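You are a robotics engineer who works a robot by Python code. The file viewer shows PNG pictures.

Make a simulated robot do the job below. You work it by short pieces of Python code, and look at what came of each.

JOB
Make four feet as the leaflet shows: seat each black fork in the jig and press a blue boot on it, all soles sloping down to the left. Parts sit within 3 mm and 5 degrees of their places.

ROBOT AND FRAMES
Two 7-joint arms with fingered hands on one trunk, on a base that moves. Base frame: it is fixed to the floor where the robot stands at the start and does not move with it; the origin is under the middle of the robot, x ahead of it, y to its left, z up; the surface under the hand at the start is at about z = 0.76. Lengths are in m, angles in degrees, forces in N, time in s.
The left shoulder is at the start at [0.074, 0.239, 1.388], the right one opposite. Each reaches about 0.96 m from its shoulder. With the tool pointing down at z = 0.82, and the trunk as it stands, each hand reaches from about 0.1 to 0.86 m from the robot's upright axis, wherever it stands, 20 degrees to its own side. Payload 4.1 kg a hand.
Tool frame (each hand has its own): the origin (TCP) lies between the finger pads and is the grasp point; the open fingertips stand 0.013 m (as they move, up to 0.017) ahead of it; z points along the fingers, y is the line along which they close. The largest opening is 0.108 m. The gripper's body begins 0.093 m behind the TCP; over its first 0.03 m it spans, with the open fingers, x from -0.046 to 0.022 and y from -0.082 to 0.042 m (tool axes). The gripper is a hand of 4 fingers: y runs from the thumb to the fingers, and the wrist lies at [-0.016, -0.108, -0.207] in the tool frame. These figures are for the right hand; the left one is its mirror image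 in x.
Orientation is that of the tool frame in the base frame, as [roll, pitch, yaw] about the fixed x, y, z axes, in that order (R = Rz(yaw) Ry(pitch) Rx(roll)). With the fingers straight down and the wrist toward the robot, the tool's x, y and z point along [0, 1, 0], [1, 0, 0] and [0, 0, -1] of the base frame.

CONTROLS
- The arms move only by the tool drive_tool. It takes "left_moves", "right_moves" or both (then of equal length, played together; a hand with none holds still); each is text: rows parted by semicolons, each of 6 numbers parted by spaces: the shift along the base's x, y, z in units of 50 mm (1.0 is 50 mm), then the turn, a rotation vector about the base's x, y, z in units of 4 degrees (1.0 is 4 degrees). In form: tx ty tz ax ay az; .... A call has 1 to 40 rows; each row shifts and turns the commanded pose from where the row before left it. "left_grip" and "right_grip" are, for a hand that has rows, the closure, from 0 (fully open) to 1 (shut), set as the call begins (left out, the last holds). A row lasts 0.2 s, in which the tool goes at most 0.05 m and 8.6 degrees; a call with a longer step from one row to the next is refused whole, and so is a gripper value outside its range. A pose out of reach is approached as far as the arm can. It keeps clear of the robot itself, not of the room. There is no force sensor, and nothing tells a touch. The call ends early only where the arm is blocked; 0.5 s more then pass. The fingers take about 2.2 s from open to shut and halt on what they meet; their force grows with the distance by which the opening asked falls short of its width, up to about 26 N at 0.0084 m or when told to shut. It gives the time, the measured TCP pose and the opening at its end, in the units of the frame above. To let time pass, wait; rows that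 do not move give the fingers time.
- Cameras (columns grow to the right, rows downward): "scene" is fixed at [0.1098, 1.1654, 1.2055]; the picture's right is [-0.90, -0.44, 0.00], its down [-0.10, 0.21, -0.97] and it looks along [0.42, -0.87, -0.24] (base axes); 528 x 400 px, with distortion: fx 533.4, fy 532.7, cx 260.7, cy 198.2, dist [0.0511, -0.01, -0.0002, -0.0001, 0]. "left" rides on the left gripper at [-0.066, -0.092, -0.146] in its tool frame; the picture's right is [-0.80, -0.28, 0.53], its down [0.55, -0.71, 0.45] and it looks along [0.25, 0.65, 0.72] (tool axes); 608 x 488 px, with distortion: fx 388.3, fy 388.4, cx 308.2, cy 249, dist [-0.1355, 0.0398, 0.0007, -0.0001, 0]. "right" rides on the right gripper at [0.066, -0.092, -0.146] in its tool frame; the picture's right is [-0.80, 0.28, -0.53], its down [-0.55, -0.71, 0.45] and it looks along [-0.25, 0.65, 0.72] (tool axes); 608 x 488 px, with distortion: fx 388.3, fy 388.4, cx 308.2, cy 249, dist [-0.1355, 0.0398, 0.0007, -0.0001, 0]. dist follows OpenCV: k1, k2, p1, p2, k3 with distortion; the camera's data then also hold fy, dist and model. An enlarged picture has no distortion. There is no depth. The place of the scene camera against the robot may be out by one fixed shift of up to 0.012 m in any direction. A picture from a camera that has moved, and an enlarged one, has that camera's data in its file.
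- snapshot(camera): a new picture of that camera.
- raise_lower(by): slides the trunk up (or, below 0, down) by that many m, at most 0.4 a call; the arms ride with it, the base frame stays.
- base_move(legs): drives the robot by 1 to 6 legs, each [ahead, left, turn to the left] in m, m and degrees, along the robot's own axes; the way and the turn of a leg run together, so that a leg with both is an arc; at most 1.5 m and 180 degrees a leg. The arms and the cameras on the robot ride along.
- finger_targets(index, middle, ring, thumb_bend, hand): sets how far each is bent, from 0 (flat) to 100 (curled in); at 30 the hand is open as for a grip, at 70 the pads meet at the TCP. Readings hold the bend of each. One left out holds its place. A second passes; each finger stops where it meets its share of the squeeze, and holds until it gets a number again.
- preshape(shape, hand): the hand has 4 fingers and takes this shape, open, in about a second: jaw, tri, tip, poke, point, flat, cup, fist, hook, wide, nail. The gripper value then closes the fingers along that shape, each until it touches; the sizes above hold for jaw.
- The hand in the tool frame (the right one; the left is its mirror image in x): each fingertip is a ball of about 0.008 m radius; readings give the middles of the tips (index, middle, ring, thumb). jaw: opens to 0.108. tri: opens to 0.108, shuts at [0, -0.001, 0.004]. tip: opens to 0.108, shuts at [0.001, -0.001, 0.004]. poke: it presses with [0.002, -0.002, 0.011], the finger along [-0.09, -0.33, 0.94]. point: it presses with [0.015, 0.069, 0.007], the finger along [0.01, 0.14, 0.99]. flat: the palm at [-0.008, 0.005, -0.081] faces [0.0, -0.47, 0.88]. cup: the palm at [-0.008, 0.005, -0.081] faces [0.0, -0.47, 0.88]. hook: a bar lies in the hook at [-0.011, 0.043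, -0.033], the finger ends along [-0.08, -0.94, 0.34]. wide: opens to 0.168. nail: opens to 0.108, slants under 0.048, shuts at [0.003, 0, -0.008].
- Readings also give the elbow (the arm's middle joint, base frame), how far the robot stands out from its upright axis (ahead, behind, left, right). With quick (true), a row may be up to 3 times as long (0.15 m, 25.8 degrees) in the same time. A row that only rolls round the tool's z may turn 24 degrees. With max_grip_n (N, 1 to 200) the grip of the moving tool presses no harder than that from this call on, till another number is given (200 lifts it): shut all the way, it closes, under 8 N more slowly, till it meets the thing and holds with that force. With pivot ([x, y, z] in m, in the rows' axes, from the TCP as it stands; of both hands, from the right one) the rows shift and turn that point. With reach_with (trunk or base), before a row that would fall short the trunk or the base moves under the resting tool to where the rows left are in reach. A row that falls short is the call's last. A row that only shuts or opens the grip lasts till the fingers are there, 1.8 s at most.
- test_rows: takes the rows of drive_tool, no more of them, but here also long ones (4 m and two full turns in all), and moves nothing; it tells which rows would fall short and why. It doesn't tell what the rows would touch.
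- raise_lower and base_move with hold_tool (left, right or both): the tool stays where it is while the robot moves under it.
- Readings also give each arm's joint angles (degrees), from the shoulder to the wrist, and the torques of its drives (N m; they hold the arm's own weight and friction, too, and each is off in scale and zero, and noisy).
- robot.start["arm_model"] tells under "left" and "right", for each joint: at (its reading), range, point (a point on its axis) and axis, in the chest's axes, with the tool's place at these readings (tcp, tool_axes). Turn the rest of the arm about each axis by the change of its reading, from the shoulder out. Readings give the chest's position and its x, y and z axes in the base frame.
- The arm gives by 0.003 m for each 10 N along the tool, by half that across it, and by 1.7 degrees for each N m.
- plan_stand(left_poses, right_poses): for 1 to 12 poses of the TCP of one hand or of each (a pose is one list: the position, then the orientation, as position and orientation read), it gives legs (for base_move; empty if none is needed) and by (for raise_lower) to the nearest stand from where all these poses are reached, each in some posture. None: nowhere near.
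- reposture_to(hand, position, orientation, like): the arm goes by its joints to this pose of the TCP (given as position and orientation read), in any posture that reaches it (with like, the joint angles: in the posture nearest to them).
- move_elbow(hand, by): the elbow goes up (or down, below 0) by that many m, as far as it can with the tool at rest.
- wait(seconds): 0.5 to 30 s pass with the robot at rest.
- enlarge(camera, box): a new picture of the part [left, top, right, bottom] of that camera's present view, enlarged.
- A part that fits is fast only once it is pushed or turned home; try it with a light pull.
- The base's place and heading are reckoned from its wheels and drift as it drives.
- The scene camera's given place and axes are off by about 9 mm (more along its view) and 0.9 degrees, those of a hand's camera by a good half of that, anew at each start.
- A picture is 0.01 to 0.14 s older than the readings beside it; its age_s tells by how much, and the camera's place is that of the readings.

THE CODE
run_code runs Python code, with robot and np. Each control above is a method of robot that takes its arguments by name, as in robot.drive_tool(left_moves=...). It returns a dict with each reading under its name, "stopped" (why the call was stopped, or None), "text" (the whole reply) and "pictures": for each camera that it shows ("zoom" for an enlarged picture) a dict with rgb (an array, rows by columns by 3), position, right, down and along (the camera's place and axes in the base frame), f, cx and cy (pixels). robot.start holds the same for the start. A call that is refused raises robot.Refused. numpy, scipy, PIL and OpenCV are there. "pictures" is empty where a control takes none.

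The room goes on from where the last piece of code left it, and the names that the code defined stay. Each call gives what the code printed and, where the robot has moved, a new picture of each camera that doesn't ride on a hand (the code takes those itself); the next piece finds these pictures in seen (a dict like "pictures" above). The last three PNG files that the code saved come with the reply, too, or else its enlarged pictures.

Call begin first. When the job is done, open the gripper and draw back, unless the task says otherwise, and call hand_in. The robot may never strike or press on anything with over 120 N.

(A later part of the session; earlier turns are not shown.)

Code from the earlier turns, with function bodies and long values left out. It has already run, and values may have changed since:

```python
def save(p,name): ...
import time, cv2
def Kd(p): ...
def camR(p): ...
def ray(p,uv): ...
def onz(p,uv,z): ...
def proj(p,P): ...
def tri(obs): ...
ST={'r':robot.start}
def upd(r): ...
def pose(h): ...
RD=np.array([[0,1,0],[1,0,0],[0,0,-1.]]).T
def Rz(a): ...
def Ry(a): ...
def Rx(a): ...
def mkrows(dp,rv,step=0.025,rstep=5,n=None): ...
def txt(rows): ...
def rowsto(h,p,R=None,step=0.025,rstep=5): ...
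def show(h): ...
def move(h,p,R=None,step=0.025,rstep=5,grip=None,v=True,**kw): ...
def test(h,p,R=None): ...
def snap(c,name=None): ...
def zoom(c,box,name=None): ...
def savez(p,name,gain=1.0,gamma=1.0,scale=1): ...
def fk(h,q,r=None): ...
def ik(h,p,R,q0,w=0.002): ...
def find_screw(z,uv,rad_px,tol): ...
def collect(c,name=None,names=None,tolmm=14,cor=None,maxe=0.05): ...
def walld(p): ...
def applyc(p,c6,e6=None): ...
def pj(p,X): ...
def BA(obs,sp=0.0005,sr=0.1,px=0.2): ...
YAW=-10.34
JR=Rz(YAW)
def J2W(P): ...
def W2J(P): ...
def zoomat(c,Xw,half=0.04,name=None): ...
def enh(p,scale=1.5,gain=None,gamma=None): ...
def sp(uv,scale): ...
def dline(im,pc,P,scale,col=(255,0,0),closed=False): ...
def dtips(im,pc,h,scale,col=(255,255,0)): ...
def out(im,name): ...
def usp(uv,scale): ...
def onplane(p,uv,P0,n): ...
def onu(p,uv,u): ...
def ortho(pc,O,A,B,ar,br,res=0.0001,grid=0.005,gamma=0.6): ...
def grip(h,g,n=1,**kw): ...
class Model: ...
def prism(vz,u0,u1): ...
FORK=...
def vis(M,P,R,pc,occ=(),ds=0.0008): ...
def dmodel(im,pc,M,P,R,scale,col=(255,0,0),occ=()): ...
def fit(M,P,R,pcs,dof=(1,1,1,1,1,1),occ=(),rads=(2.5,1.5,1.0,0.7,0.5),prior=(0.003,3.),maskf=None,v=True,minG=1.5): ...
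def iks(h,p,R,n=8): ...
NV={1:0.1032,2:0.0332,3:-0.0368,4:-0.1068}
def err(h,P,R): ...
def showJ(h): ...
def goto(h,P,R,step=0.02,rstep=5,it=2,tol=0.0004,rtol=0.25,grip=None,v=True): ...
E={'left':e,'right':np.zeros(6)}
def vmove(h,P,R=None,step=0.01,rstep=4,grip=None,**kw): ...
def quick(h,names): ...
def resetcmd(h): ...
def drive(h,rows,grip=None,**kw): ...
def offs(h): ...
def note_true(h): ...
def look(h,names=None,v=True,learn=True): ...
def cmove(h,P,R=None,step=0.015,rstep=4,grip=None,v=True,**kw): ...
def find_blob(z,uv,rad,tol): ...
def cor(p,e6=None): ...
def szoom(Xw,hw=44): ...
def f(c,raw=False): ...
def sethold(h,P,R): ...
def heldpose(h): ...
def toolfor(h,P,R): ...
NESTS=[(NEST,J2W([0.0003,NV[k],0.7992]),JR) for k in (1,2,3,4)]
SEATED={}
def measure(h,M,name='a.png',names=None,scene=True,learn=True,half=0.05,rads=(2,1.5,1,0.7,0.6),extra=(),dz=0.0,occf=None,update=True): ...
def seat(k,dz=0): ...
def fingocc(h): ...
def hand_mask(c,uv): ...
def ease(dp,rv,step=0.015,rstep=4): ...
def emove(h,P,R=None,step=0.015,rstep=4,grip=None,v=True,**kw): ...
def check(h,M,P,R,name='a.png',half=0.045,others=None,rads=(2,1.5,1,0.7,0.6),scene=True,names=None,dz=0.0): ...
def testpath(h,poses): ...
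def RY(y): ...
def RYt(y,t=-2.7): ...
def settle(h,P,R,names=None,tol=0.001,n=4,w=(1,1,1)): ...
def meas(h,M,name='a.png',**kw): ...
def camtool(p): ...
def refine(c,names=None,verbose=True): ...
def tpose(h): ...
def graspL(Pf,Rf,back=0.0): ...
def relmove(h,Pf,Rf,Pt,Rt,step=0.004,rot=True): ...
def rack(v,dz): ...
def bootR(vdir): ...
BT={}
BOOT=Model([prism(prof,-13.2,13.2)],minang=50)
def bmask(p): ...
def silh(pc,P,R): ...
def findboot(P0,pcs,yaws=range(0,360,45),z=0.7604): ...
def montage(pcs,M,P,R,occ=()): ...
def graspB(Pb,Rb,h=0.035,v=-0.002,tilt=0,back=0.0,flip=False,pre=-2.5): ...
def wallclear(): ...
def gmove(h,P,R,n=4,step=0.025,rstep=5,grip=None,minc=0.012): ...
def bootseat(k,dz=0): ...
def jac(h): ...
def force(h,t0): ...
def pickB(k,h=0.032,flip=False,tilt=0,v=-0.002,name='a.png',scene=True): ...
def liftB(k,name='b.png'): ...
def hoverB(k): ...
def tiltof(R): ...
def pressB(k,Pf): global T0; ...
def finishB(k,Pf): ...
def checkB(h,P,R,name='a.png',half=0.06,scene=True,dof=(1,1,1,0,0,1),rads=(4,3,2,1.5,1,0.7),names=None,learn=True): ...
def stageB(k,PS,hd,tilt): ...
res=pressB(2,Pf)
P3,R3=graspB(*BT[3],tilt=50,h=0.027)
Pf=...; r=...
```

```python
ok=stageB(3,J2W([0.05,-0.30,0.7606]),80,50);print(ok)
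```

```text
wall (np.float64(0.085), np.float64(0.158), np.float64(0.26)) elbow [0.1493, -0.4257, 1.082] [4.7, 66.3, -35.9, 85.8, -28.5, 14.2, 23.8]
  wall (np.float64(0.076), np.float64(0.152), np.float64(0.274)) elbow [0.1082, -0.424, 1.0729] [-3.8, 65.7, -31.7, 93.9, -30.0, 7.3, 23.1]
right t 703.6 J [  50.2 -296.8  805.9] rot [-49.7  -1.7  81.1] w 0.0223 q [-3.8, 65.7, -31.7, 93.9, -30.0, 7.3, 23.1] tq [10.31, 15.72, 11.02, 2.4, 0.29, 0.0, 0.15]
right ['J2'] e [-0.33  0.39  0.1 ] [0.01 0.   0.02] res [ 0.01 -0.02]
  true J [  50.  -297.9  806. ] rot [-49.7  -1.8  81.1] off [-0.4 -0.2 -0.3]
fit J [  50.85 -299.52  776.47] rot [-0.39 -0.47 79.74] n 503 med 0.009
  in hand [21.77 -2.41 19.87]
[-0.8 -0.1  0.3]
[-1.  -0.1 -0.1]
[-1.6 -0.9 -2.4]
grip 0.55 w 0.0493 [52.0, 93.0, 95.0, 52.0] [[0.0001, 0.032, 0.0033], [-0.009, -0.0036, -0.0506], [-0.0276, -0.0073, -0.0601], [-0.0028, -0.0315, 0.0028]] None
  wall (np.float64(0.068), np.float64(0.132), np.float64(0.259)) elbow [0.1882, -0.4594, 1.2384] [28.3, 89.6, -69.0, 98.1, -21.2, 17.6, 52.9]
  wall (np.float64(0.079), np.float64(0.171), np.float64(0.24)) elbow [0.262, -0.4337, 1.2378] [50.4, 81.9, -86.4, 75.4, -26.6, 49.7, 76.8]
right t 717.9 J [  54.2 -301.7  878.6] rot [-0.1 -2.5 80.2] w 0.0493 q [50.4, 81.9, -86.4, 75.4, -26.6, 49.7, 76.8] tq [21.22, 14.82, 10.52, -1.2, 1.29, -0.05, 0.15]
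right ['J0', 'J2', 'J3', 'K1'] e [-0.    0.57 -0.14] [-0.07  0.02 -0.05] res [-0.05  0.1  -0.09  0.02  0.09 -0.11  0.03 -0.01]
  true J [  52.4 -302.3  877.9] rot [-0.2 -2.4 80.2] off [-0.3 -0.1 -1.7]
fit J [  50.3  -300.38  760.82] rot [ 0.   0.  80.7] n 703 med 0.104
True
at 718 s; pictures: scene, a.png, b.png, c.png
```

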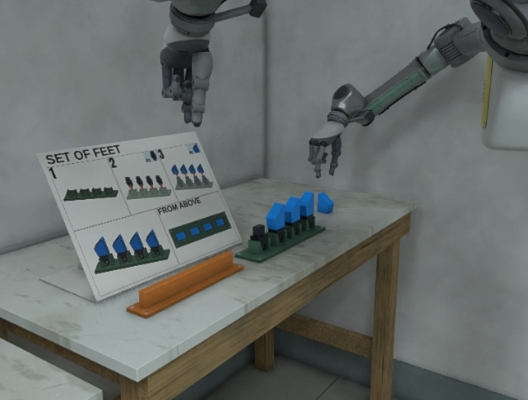

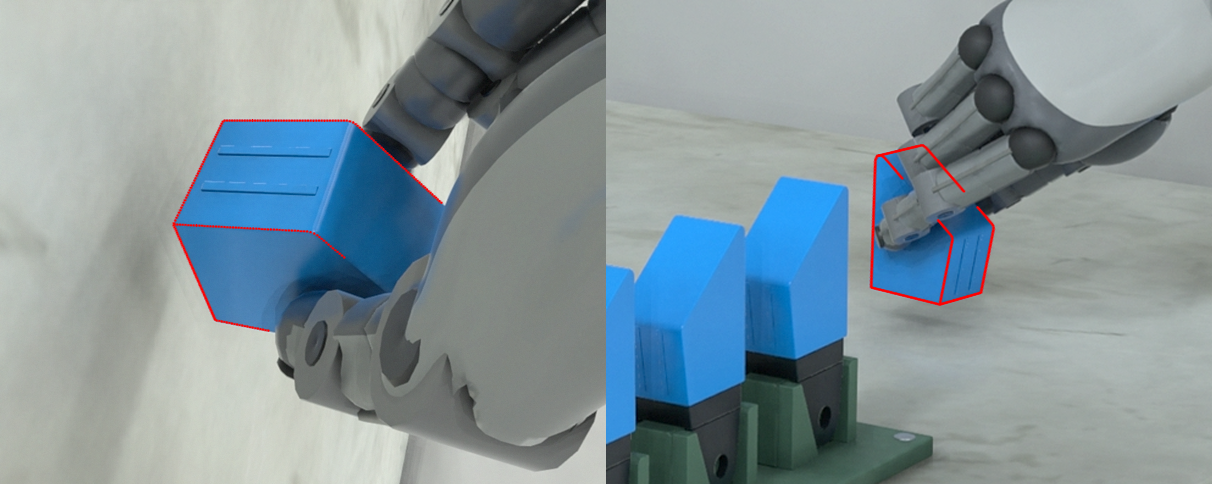

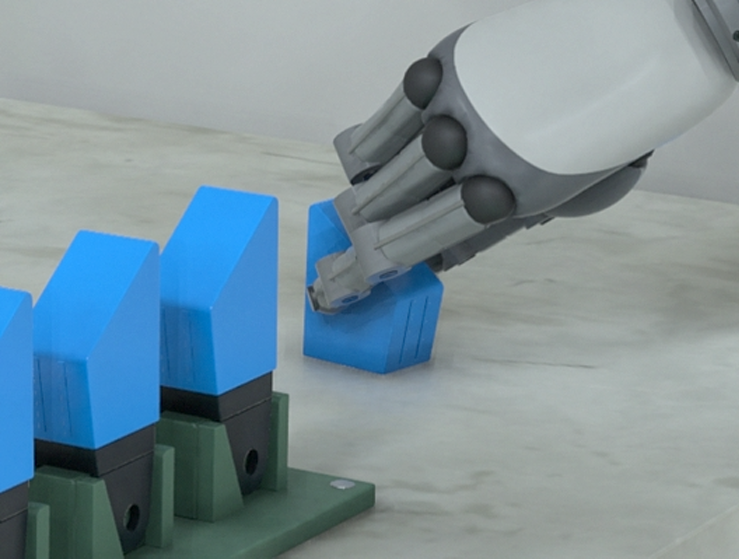

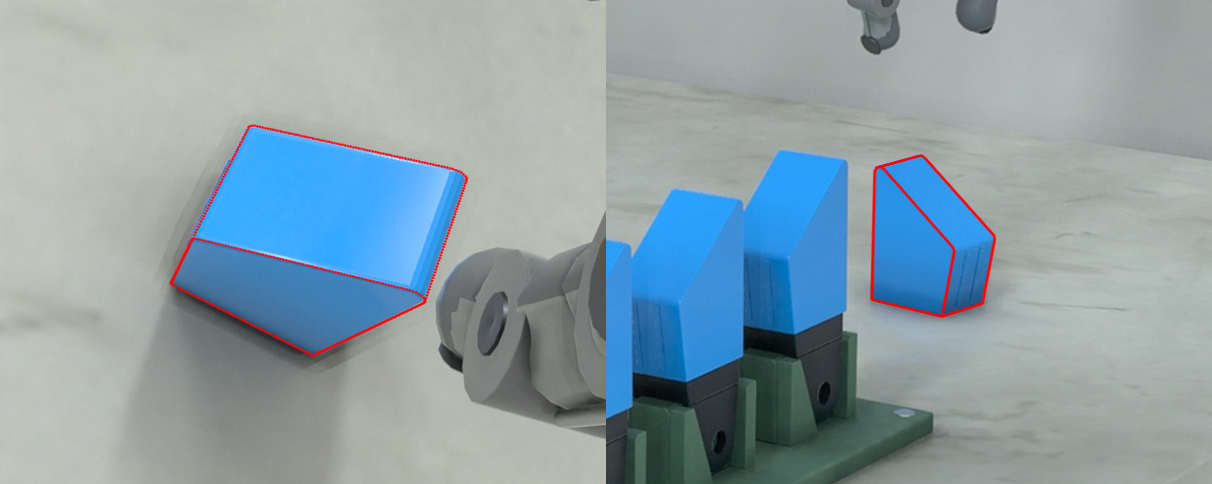

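```python
r=upd(robot.raise_lower(by=0.12,hold_tool='right'));print(r['stopped'],r['chest position'],r['left_position'],r['right_elbow'],wallclear());showJ('right')
resetcmd('left');resetcmd('right')
r=testpath('right',[graspB(*BT[3])])
ok=pickB(3,h=0.032);print(ok)
if ok:
    Pf,Rf=liftB(3,'c.png')
    if ST['r']['right_width']>0.015 and Pf[2]>0.767:
        r=emove('right',*toolfor('right',J2W([0.04,-0.28,0.885]),JR@Rz(60)),step=0.015)
        r=gmove('right',*toolfor('right',J2W([0.01,-0.17,0.885]),JR@Rz(5)),n=2,step=0.015)
        if not r['stopped'] and r['right_width']>0.015:
            r=emove('right',*toolfor('right',bootseat(1,0.077),JR),step=0.018)
            Pf,Rf=hoverB(1)
```

```text
None [0.0342, 0.1553, 1.3668] [0.5865, 0.4114, 1.224] [0.2877, -0.4089, 1.2727] (np.float64(0.1), np.float64(0.2), np.float64(0.239))
right t 720.9 J [  53.  -303.6  877.7] rot [-0.1 -2.5 80.3] w 0.0493 q [41.6, 69.6, -85.6, 62.0, -22.1, 47.5, 66.0] tq [21.92, 16.38, 9.5, -1.21, 1.11, 0.06, 0.16]
1 every row is in reach
right fingertips at the last pose, as now bent (base frame): [[0.604, -0.273, 0.798], [0.599, -0.312, 0.851], [0.615, -0.321, 0.86], [0.585, -0.334, 0.796]]
right ['J0', 'J2', 'J3', 'K1'] e [-0.24  0.11 -0.86] [-0.09  0.02 -0.08] res [ 0.01  0.13 -0.17 -0.    0.06 -0.04  0.02 -0.02]
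  true J [  52.5 -302.3  877.5] rot [-0.1 -2.4 80.2] off [-0.3  1.4 -0.2]
fit J [  50.44 -300.41  760.83] rot [ 0.    0.   80.64] n 703 med 0.114
right t 723.4 J [  53.4 -301.9  822.5] rot [ 0.1 -2.5 80.8] w 0.0493 q [38.6, 62.3, -85.3, 52.0, -19.9, 49.5, 60.7] tq [22.35, 16.27, 8.58, -1.49, 1.16, 0.16, 0.13]
right ['J0', 'J2', 'J3'] e [-1.5   0.71 -0.32] [-0.06  0.02  0.01] res [-0.01  0.04 -0.16 -0.04  0.08 -0.01]
  true J [  52.  -300.8  822.9] rot [ 0.  -2.4 80.6] off [-0.5  1.5  0.6]
fit J [  50.49 -300.37  760.84] rot [ 0.    0.   80.73] n 608 med 0.014
right t 725.4 J [  53.  -301.4  796.5] rot [ 0.1 -2.6 80.6] w 0.0493 q [37.3, 58.3, -85.2, 46.1, -18.6, 51.0, 58.0] tq [21.58, 15.81, 8.33, -1.48, 1.21, 0.12, 0.1]
  err [-1.  -1.6  0.3] 0.16
  err [-0.3 -1.   0.2] 0.11
(np.float64(0.157), np.float64(0.24), np.float64(0.24))
True
grip 1.0 w 0.0254 [63.0, 94.0, 96.0, 60.0] [[0.0012, 0.0168, 0.0043], [-0.009, -0.0037, -0.0534], [-0.0269, -0.0067, -0.0603], [-0.0019, -0.021, 0.0034]] None
grip 1.0 w 0.0251 [63.0, 100.0, 100.0, 60.0] [[0.0004, 0.0167, 0.0043], [-0.0077, -0.0029, -0.0623], [-0.0273, -0.0057, -0.0694], [-0.0015, -0.0203, 0.0029]] None
  in hand [ 1.84 -1.39 35.93]
right t 730.8 J [  53.6 -300.3  807.5] rot [-0.1 -2.5 80.6] w 0.0245 q [37.9, 59.9, -85.2, 48.5, -19.3, 50.2, 59.3] tq [22.08, 15.36, 8.29, -1.8, 1.25, 0.27, 0.12]
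right ['J2', 'J3'] e [ 0.46 -0.02 -1.4 ] [-0.03  0.   -0.02] res [-0.24 -0.02  0.2   0.05]
  true J [  52.6 -300.   807. ] rot [ 0.  -2.6 80.6] off [-1.1  0.7  1. ]
fit J [  50.5  -300.01  772.1 ] rot [-0.44 -1.63 80.65] n 501 med 0.036
  in hand [ 2.07 -1.92 34.82]
right t 735.5 J [  44.7 -279.7  919.2] rot [ 0.5 -0.9 60.3] w 0.0246 q [43.5, 78.9, -87.4, 82.2, -24.7, 25.4, 88.1] tq [18.97, 15.04, 10.86, -0.77, 0.97, -0.04, 0.09]
  wall (np.float64(0.107), np.float64(0.185), np.float64(0.36)) elbow [0.2916, -0.4253, 1.3644] [59.4, 79.5, -111.3, 101.4, -22.1, -11.2, 114.1]
  wall (np.float64(0.143), np.float64(0.227), np.float64(0.459)) elbow [0.339, -0.3909, 1.3595] [66.7, 71.1, -120.3, 116.3, -0.9, -47.3, 123.3]
right t 739.7 J [  13.  -171.7  921.3] rot [ 0.7 -0.8  5.1] w 0.0231 q [66.7, 71.1, -120.3, 116.3, -0.9, -47.3, 123.3] tq [21.74, 8.5, 8.67, 1.05, -0.97, -0.51, 0.08]
right t 745.2 J [  4.2 102.4 920.1] rot [ 0.8 -0.9  0.2] w 0.0242 q [74.4, 34.2, -112.6, 109.8, 24.8, -73.4, 129.3] tq [27.81, 5.86, 10.35, 0.87, -1.44, -0.6, 0.13]
right t 746.6 J [  4.1 101.2 884.7] rot [ 0.6 -0.8  0.1] w 0.0242 q [71.7, 32.0, -114.1, 105.3, 22.5, -71.4, 130.3] tq [28.74, 5.03, 10.21, 0.78, -1.29, -0.58, 0.08]
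right ['J0', 'J1', 'K1', 'K2'] e [ 0.05 -0.85 -0.06] [-0.02  0.    0.03] res [ 0.1  -0.06 -0.09  0.04 -0.04  0.11  0.05 -0.07]
  true J [  3.5 100.6 885.4] rot [ 0.6 -0.9  0.2] off [ 0.6 -0.5  1. ]
fit J [  1.02 104.06 850.49] rot [-0.02  1.61  1.59] n 500 med 0.04
  in hand [ 3.07 -2.97 34.89]
right t 748.6 J [ -0.6 101.5 871.1] rot [ 0.5 -2.4 -1.3] w 0.0242 q [69.7, 30.5, -114.3, 103.6, 20.5, -73.5, 132.1] tq [28.63, 5.03, 9.84, 1.13, -1.41, -0.59, 0.14]
right ['J0', 'J1', 'K1', 'K2'] e [-0.05 -1.31  0.59] [-0.   -0.    0.02] res [ 0.14  0.   -0.05  0.02 -0.09  0.08  0.05 -0.14]
  true J [  1.3 100.9 871.8] rot [ 0.5 -2.4 -1.2] off [ 0.6 -0.4  1.8]
fit J [ -0.23 104.19 837.09] rot [-0.92 -0.29 -0.43] n 502 med 0.022
  in hand [ 2.95 -3.06 34.65]
at 749 s; pictures: scene, c.png, a.png, b.png
```

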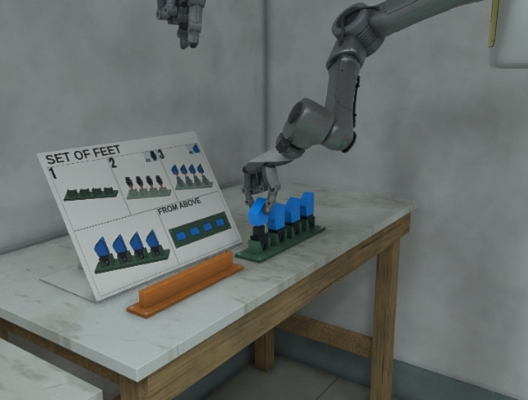

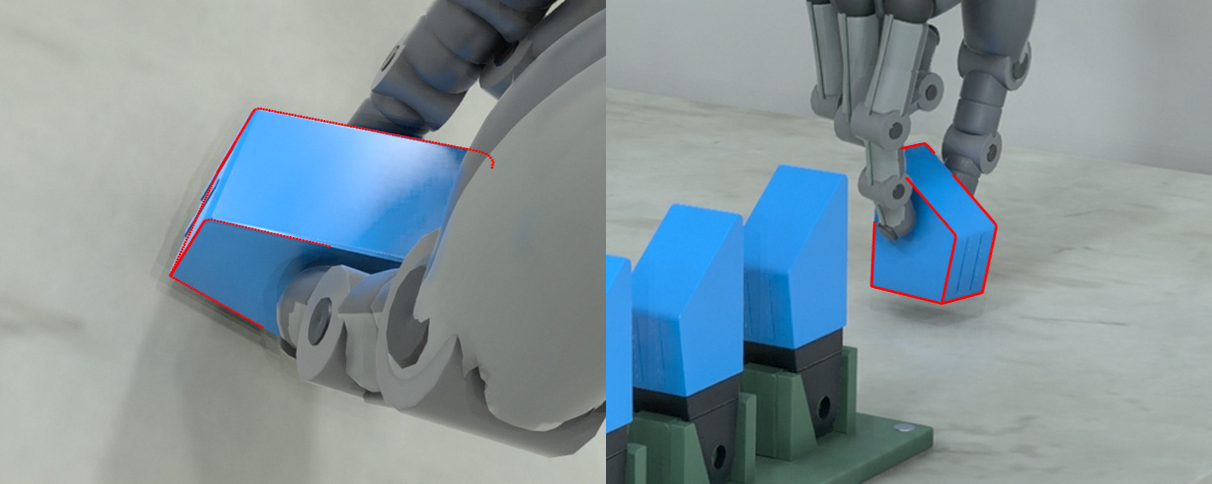

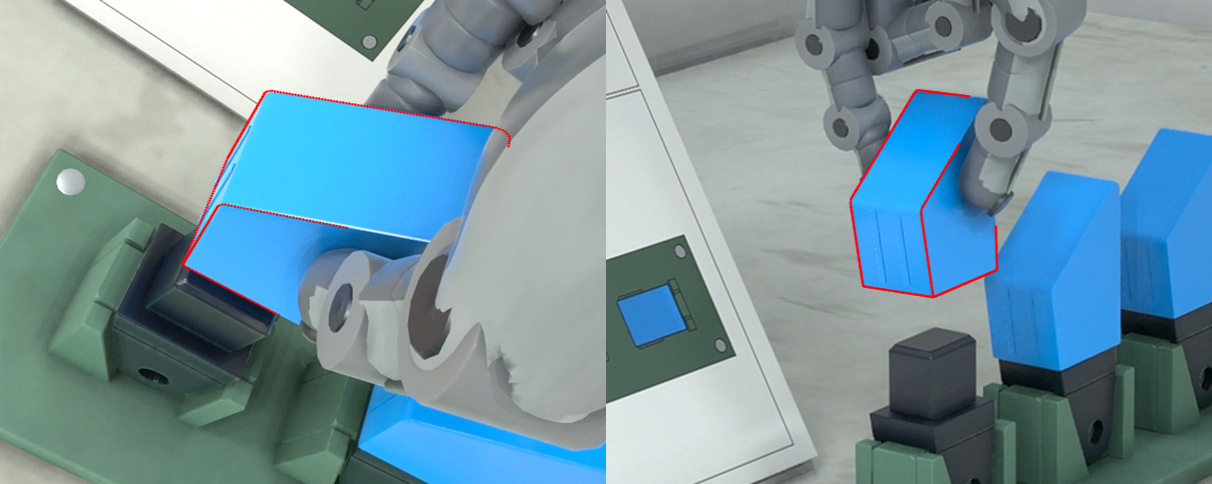

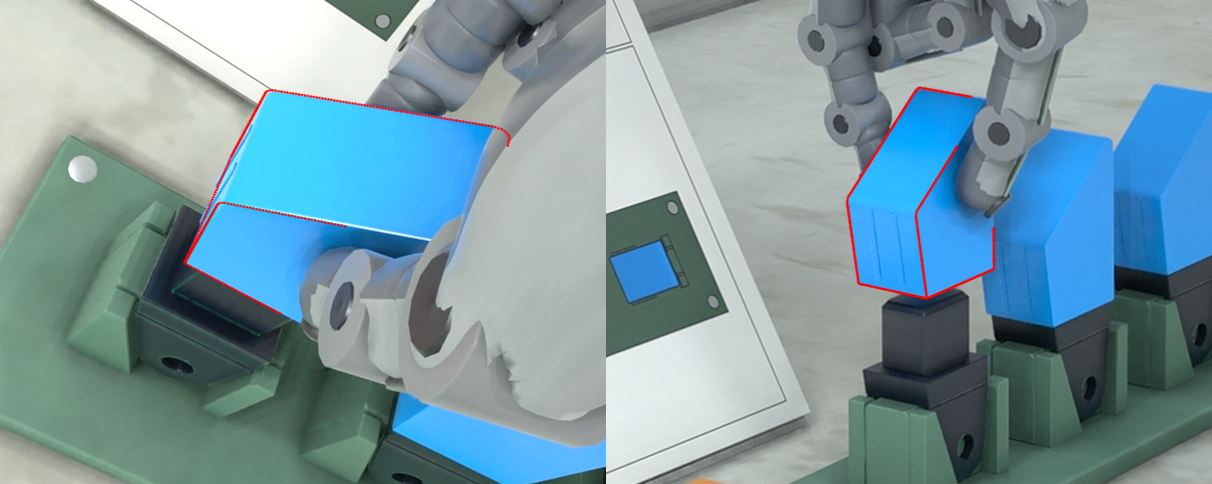

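```python
res=pressB(1,Pf)
```

```text
right ['J0', 'J1', 'K1', 'K2'] e [-0.69 -0.44  0.43] [-0.01  0.01  0.06] res [ 0.14 -0.03 -0.02  0.03 -0.13  0.12  0.05 -0.11]
  true J [  1.6  99.8 857.1] rot [ 0.5 -2.5 -1.2] off [ 0.6 -0.4  1.8]
fit J [ -0.01 103.36 822.46] rot [-0.8  -0.32 -0.66] n 504 med 0.1
  in hand [ 3.22 -3.16 34.59]
grip 1.0 w 0.0222 [63.0, 100.0, 100.0, 60.0] [[0.0002, 0.0172, 0.0037], [-0.0092, -0.0024, -0.063], [-0.0269, -0.005, -0.0707], [-0.001, -0.0199, 0.0029]] None
right ['J0', 'J1', 'K1', 'K2'] e [ 0.16 -0.33 -0.04] [-0.01  0.    0.07] res [ 0.15 -0.05 -0.16 -0.01 -0.05  0.12  0.06 -0.05]
  true J [  1.3 100.2 844.2] rot [ 0.6 -2.4 -1.2] off [ 0.6 -0.4  1.8]
fit J [  0.16 103.56 809.35] rot [-0.56 -0.91 -2.  ] n 499 med 0.099
  in hand [ 3.   -2.73 34.81]
F [-0.4 -1.4 -2.5]
right ['J0', 'J1', 'K1', 'K2'] e [ 1.29 -0.1  -0.11] [-0.01 -0.    0.08] res [ 0.12 -0.09 -0.17 -0.02 -0.04  0.16  0.04 -0.04]
  true J [  1.9 101.2 842.8] rot [ 0.6 -2.5 -1.2] off [ 0.6 -0.4  1.8]
fit J [  0.4  103.99 808.82] rot [-1.23 -0.39 -1.83] n 500 med 0.092
  in hand [ 2.44 -3.01 33.94]
F [  0.7  -1.9 -15.9]
right ['J0', 'J1', 'K1', 'K2'] e [ 0.   -0.47  1.12] [ 0.   -0.    0.03] res [ 0.16  0.01 -0.08  0.01 -0.12  0.07  0.09 -0.11]
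  true J [  1.8 100.  846.9] rot [ 0.4 -2.4 -1.5] off [ 0.6 -0.4  1.8]
fit J [  0.34 103.5  812.22] rot [ 0.14 -0.19 -2.24] n 499 med 0.087
  in hand [ 3.22 -3.02 34.57]
F [ 0.9 -0.1  0.8]
at 760 s; pictures: scene, a.png, b.png, c.png
```

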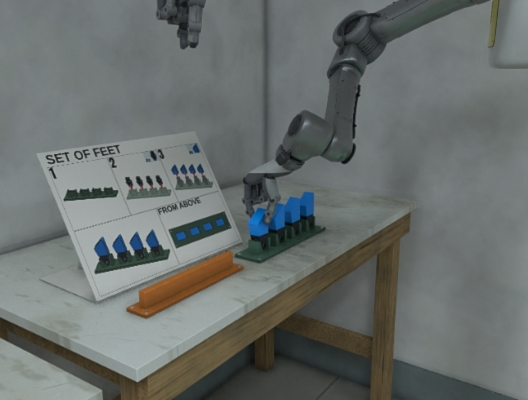

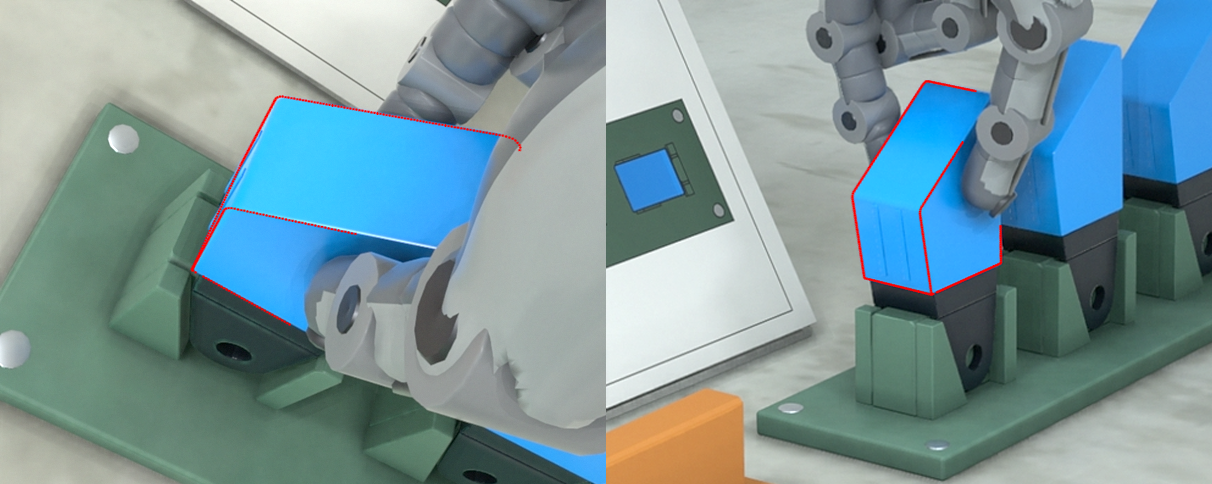

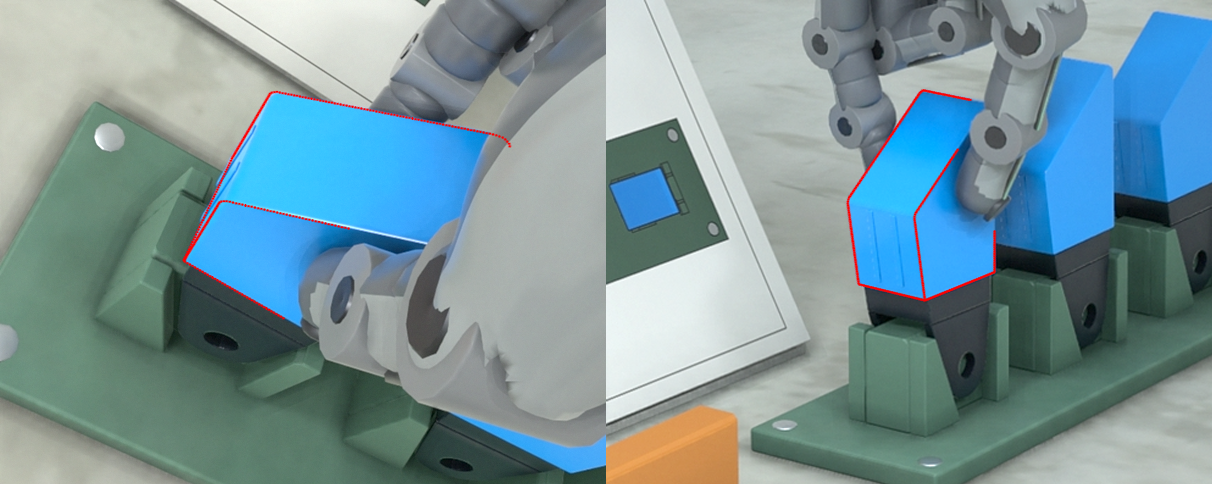

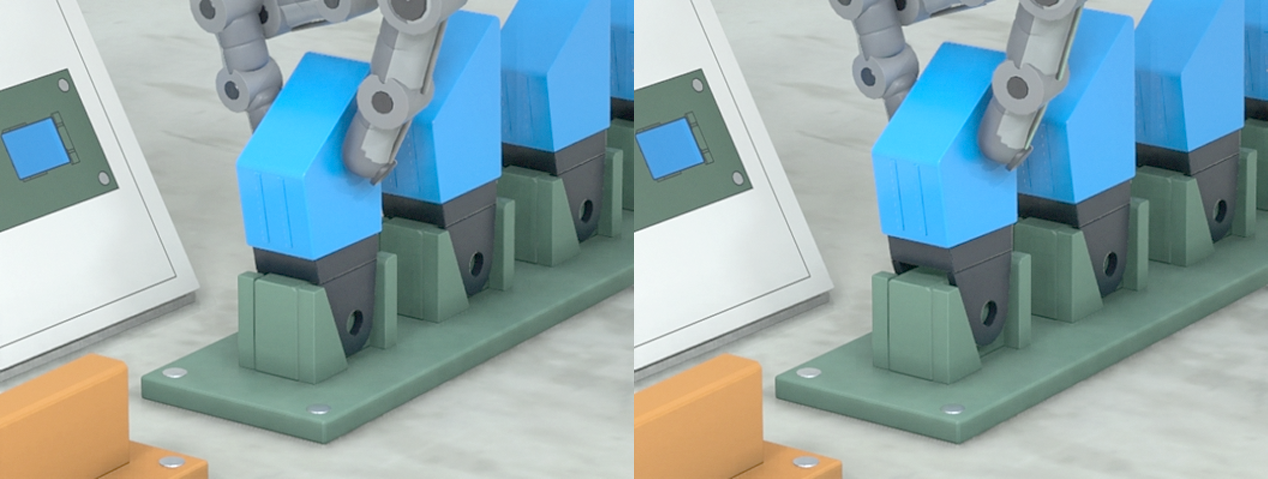

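```python
r=drive('right',mkrows([0,0,0],[0,0,1.8],n=2))
finishB(1,res[0])
r=emove('right',J2W([-0.05,0.04,0.93]),RY(0),step=0.02)
r=emove('right',J2W([-0.17,-0.10,0.90]),Rz(YAW)@Rx(22)@Ry(-12)@RD,step=0.025);print(wallclear())
upd(robot.wait(seconds=1.0));look('right')
out(enh(snap('right'),1.4),'b.png')
rows=[]
for k in (1,2,3,4):
    pcs=[cor(zoomat('right',bootseat(k,0.005),0.07),E['right']),cor(szoom(bootseat(k,0.01)))]
    oth=[o for n,o in SEATED.items() if not n.endswith(str(k))]+NESTS+fingocc('right')
    print('foot',k,'want v',round(NV[k]*1e3+0.85,1))
    Pb,Rb=fit(BOOT,bootseat(k),JR,pcs,occ=oth,rads=(2,1.5,1,0.7),prior=(0.002,4))
    Pk,Rk=fit(FORK,seat(k,0.0006),JR,pcs,occ=oth+[(BOOT,Pb,Rb)],rads=(1.5,1,0.7),prior=(0.002,3))
    im=enh(pcs[0],1.0);dmodel(im,pcs[0],BOOT,Pb,Rb,1.0,occ=oth);dmodel(im,pcs[0],FORK,Pk,Rk,1.0,(255,255,0),occ=oth+[(BOOT,Pb,Rb)]);rows.append(cv2.copyMakeBorder(im,0,20,0,20,0)[:484,:606])
out(np.vstack([np.hstack(rows[:2]),np.hstack(rows[2:])]),'c.png')
```

```text
[-0.  -2.9 -8. ]
grip 0.55 w 0.0498 [51.0, 93.0, 95.0, 51.0] [[0.0, 0.0321, 0.0043], [-0.0106, -0.0035, -0.0506], [-0.027, -0.0083, -0.0592], [-0.0032, -0.0326, 0.0029]] None
right t 769.1 J [-30.6  58.7 906.8] rot [-0.3  0.   9.7] w 0.0497 q [72.8, 40.2, -118.0, 116.2, 15.0, -68.9, 126.4] tq [27.03, 5.51, 9.9, 1.38, -1.28, -0.46, 0.09]
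right ['J0', 'J1', 'K1', 'K2'] e [ 0.28 -0.02 -0.58] [-0.04  0.    0.06] res [ 0.1  -0.1  -0.14 -0.09 -0.    0.13  0.01  0.06]
  true J [-31.1  58.5 907.7] rot [-0.2  0.1  9.7] off [-0.2 -0.5  1.3]
fit J [  0.07 105.24 808.74] rot [-0.24  0.08  0.09] n 701 med 0.026
right t 770.7 J [-50.6  39.5 931.1] rot [ 0.3 -0.2  0. ] w 0.0497 q [72.8, 42.0, -116.3, 123.3, 18.7, -79.3, 133.4] tq [26.11, 5.48, 9.37, 1.72, -1.36, -0.65, 0.09]
right t 773.8 J [-170.1  -99.8  900.3] rot [ 22.6 -10.9  -4.7] w 0.0497 q [37.9, 66.2, -116.4, 127.0, -42.5, -73.0, 151.3] tq [12.29, 9.86, 5.52, 4.34, -1.34, -0.67, 0.09]
(np.float64(0.118), np.float64(0.2), np.float64(0.476))
right ['J0', 'K2'] e [0.09 0.09 0.16] [ 0.02 -0.02 -0.02] res [-0.05  0.01  0.05 -0.03]
  true J [-168.3 -101.1  899.9] rot [ 22.6 -11.   -4.5] off [ 1.1 -1.6  1.2]
foot 1 want v 104.0
fit J [  0.33 104.97 808.76] rot [-0.76 -0.34  0.1 ] n 767 med 0.014
fit J [  0.61 104.07 799.36] rot [-1.17 -0.04 -0.7 ] n 506 med 0.103
foot 2 want v 34.1
fit J [  0.23  33.85 808.81] rot [-0.81 -0.18  0.29] n 717 med 0.005
fit J [  0.3   33.8  799.39] rot [0.03 0.7  1.13] n 475 med 0.082
foot 3 want v -35.9
fit J [  0.72 -36.24 808.79] rot [-0.66 -0.19 -0.03] n 696 med 0.018
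fit J [  0.96 -36.6  799.15] rot [0.33 1.23 0.13] n 419 med 0.062
foot 4 want v -106.0
fit J [  -0.03 -105.37  808.65] rot [-0.14  0.04  0.14] n 510 med 0.008
fit J [  -0.03 -105.6   799.44] rot [ 0.08  0.49 -0.07] n 271 med 0.01
at 775 s; pictures: scene, a.png, b.png, c.png
```

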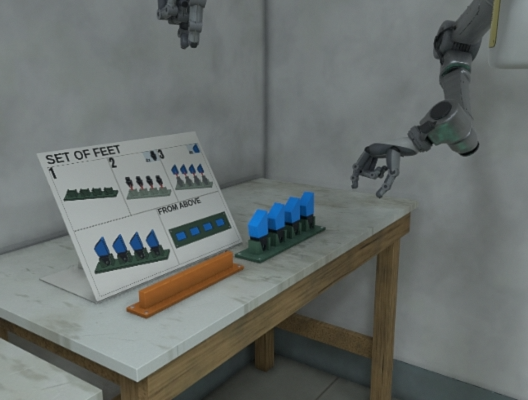

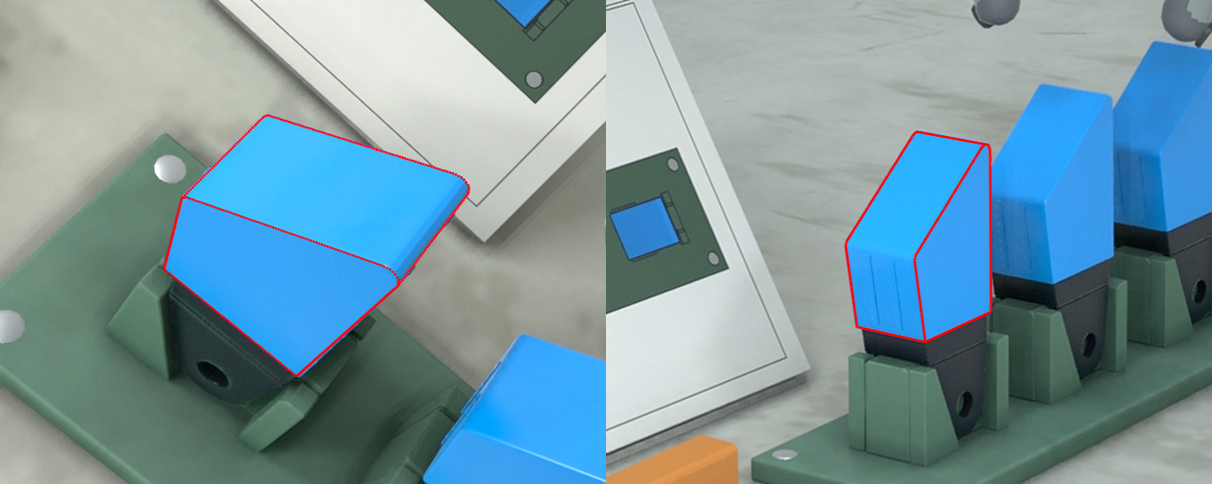

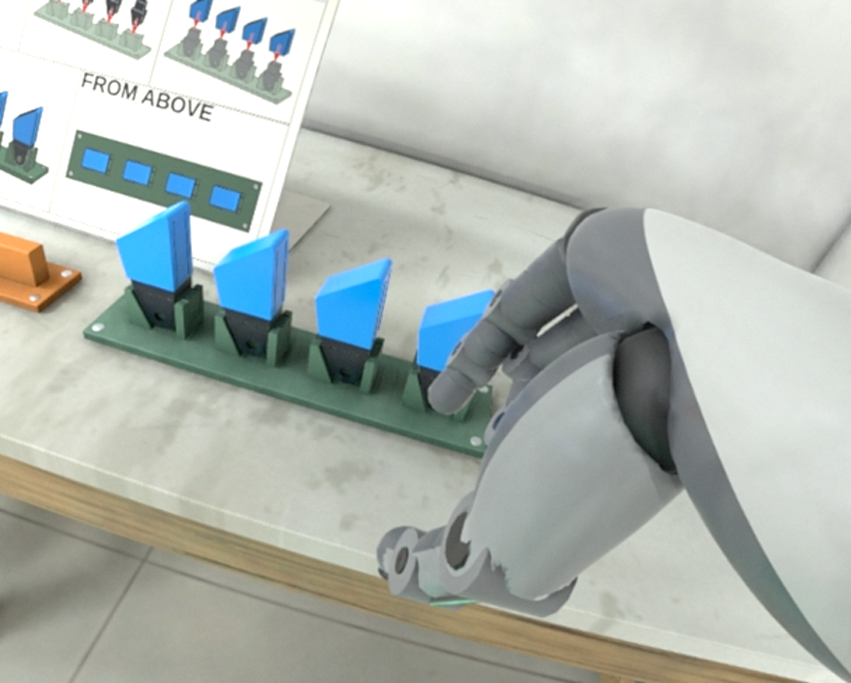

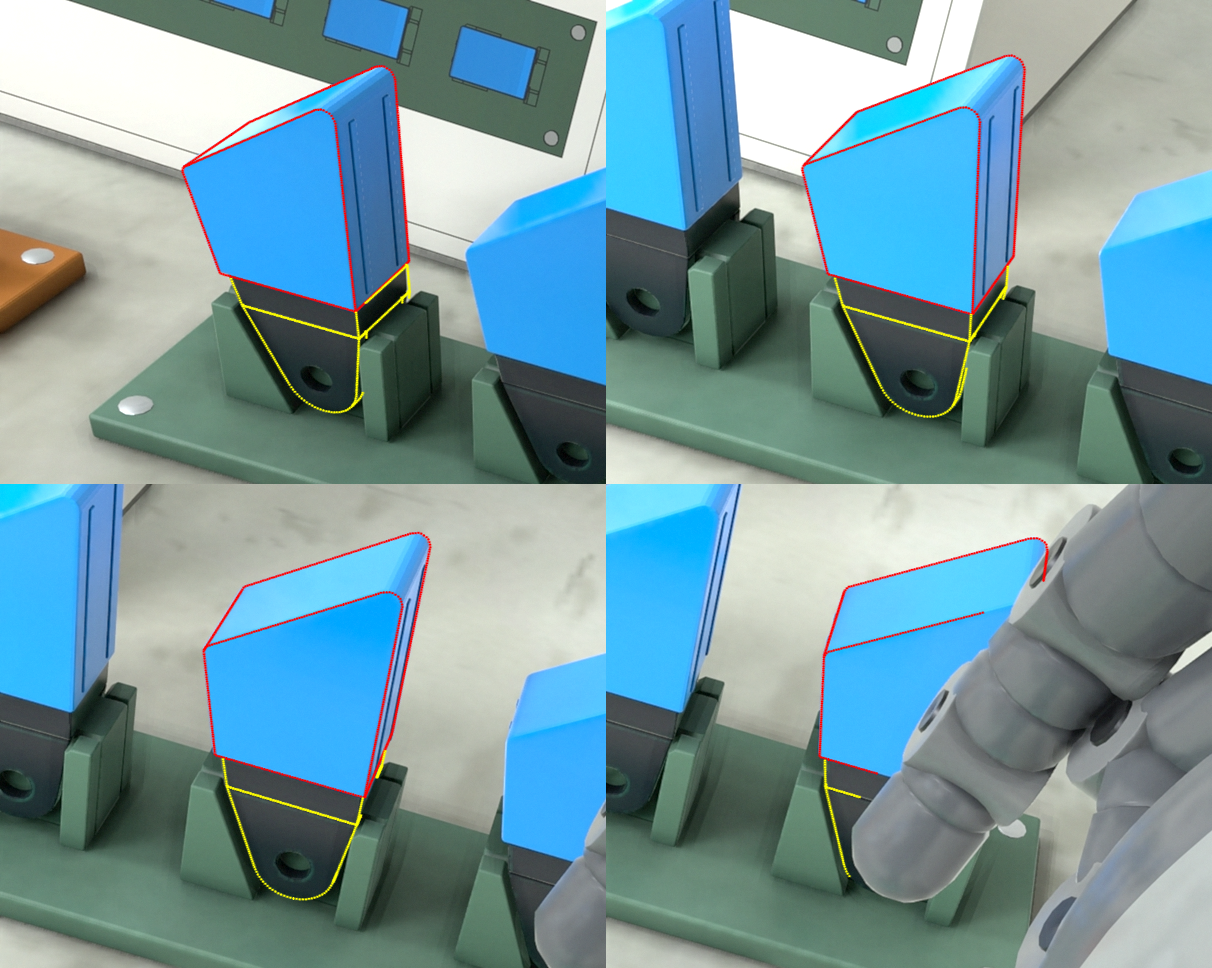

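```python
r=gmove('right',J2W([-0.15,-0.17,1.0]),RY(5),n=2,step=0.025)
r=upd(robot.preshape(shape='jaw',hand='right'));r=upd(robot.preshape(shape='jaw',hand='left'))
r=upd(robot.wait(seconds=3));print(r['left_position'],r['left_width'],r['right_position'],r['right_width'],wallclear())
z=zoom('scene',[20,120,360,330]);out(enh(z,1.7,gain=1.3),'a.png')
out(enh(snap('right'),1.3),'b.png')
oth=NESTS
for k in (1,2,3,4):
    fit(BOOT,bootseat(k),JR,[cor(szoom(bootseat(k,0.01)))],occ=[o for n,o in SEATED.items() if not n.endswith(str(k))]+NESTS,rads=(2,1.5,1,0.7),prior=(0.001,2))
```

```text
wall (np.float64(0.102), np.float64(0.184), np.float64(0.465)) elbow [0.2747, -0.4231, 1.3076] [47.2, 74.8, -119.3, 138.2, -28.5, -71.0, 136.2]
  wall (np.float64(0.125), np.float64(0.211), np.float64(0.455)) elbow [0.321, -0.4036, 1.413] [78.4, 76.8, -147.2, 144.1, -19.6, -67.2, 137.1]
right t 777.6 J [-151.8 -167.3  989.7] rot [ 2.8 -1.1  5.4] w 0.0497 q [78.4, 76.8, -147.2, 144.1, -19.6, -67.2, 137.1] tq [15.96, 5.08, 5.64, 2.96, -1.16, -0.52, 0.07]
[0.5862, 0.412, 1.2238] 0.1052 [0.416, -0.1341, 0.9891] 0.1051 (np.float64(0.127), np.float64(0.211), np.float64(0.457))
fit J [  0.27 104.85 808.68] rot [-1.14 -0.46 -0.43] n 368 med 0.014
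fit J [ -0.14  34.39 808.99] rot [-0.86 -0.29  0.12] n 317 med 0.006
fit J [  0.82 -36.5  808.71] rot [-0.86 -0.21 -0.19] n 306 med 0.004
fit J [   0.43 -106.09  808.56] rot [-0.62 -0.23  0.23] n 301 med 0.004
at 782 s; pictures: scene, a.png, b.png
```

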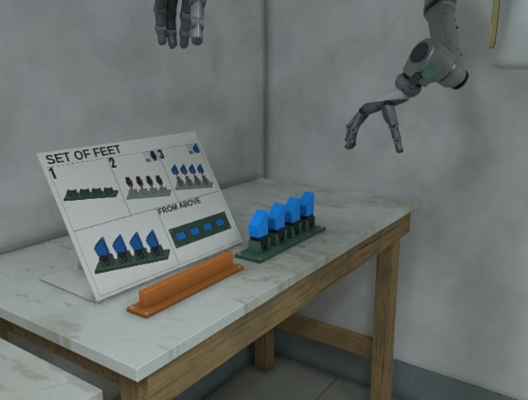

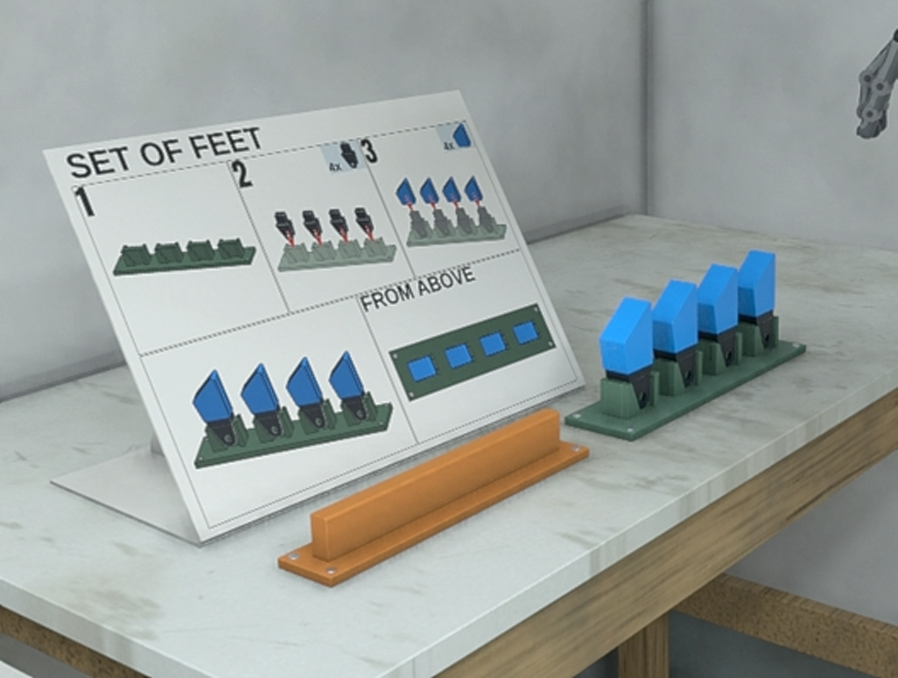

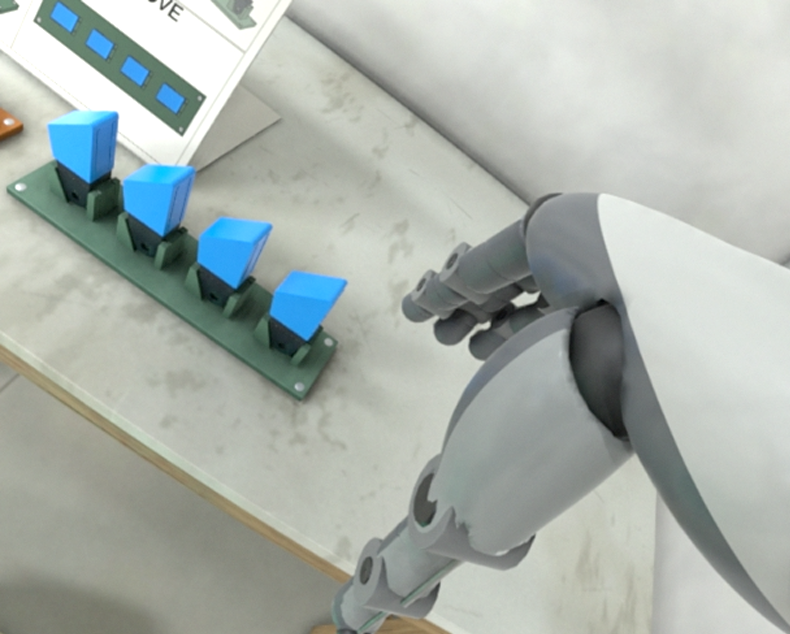

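Request:
hand_in()

```text
Handed in.
```

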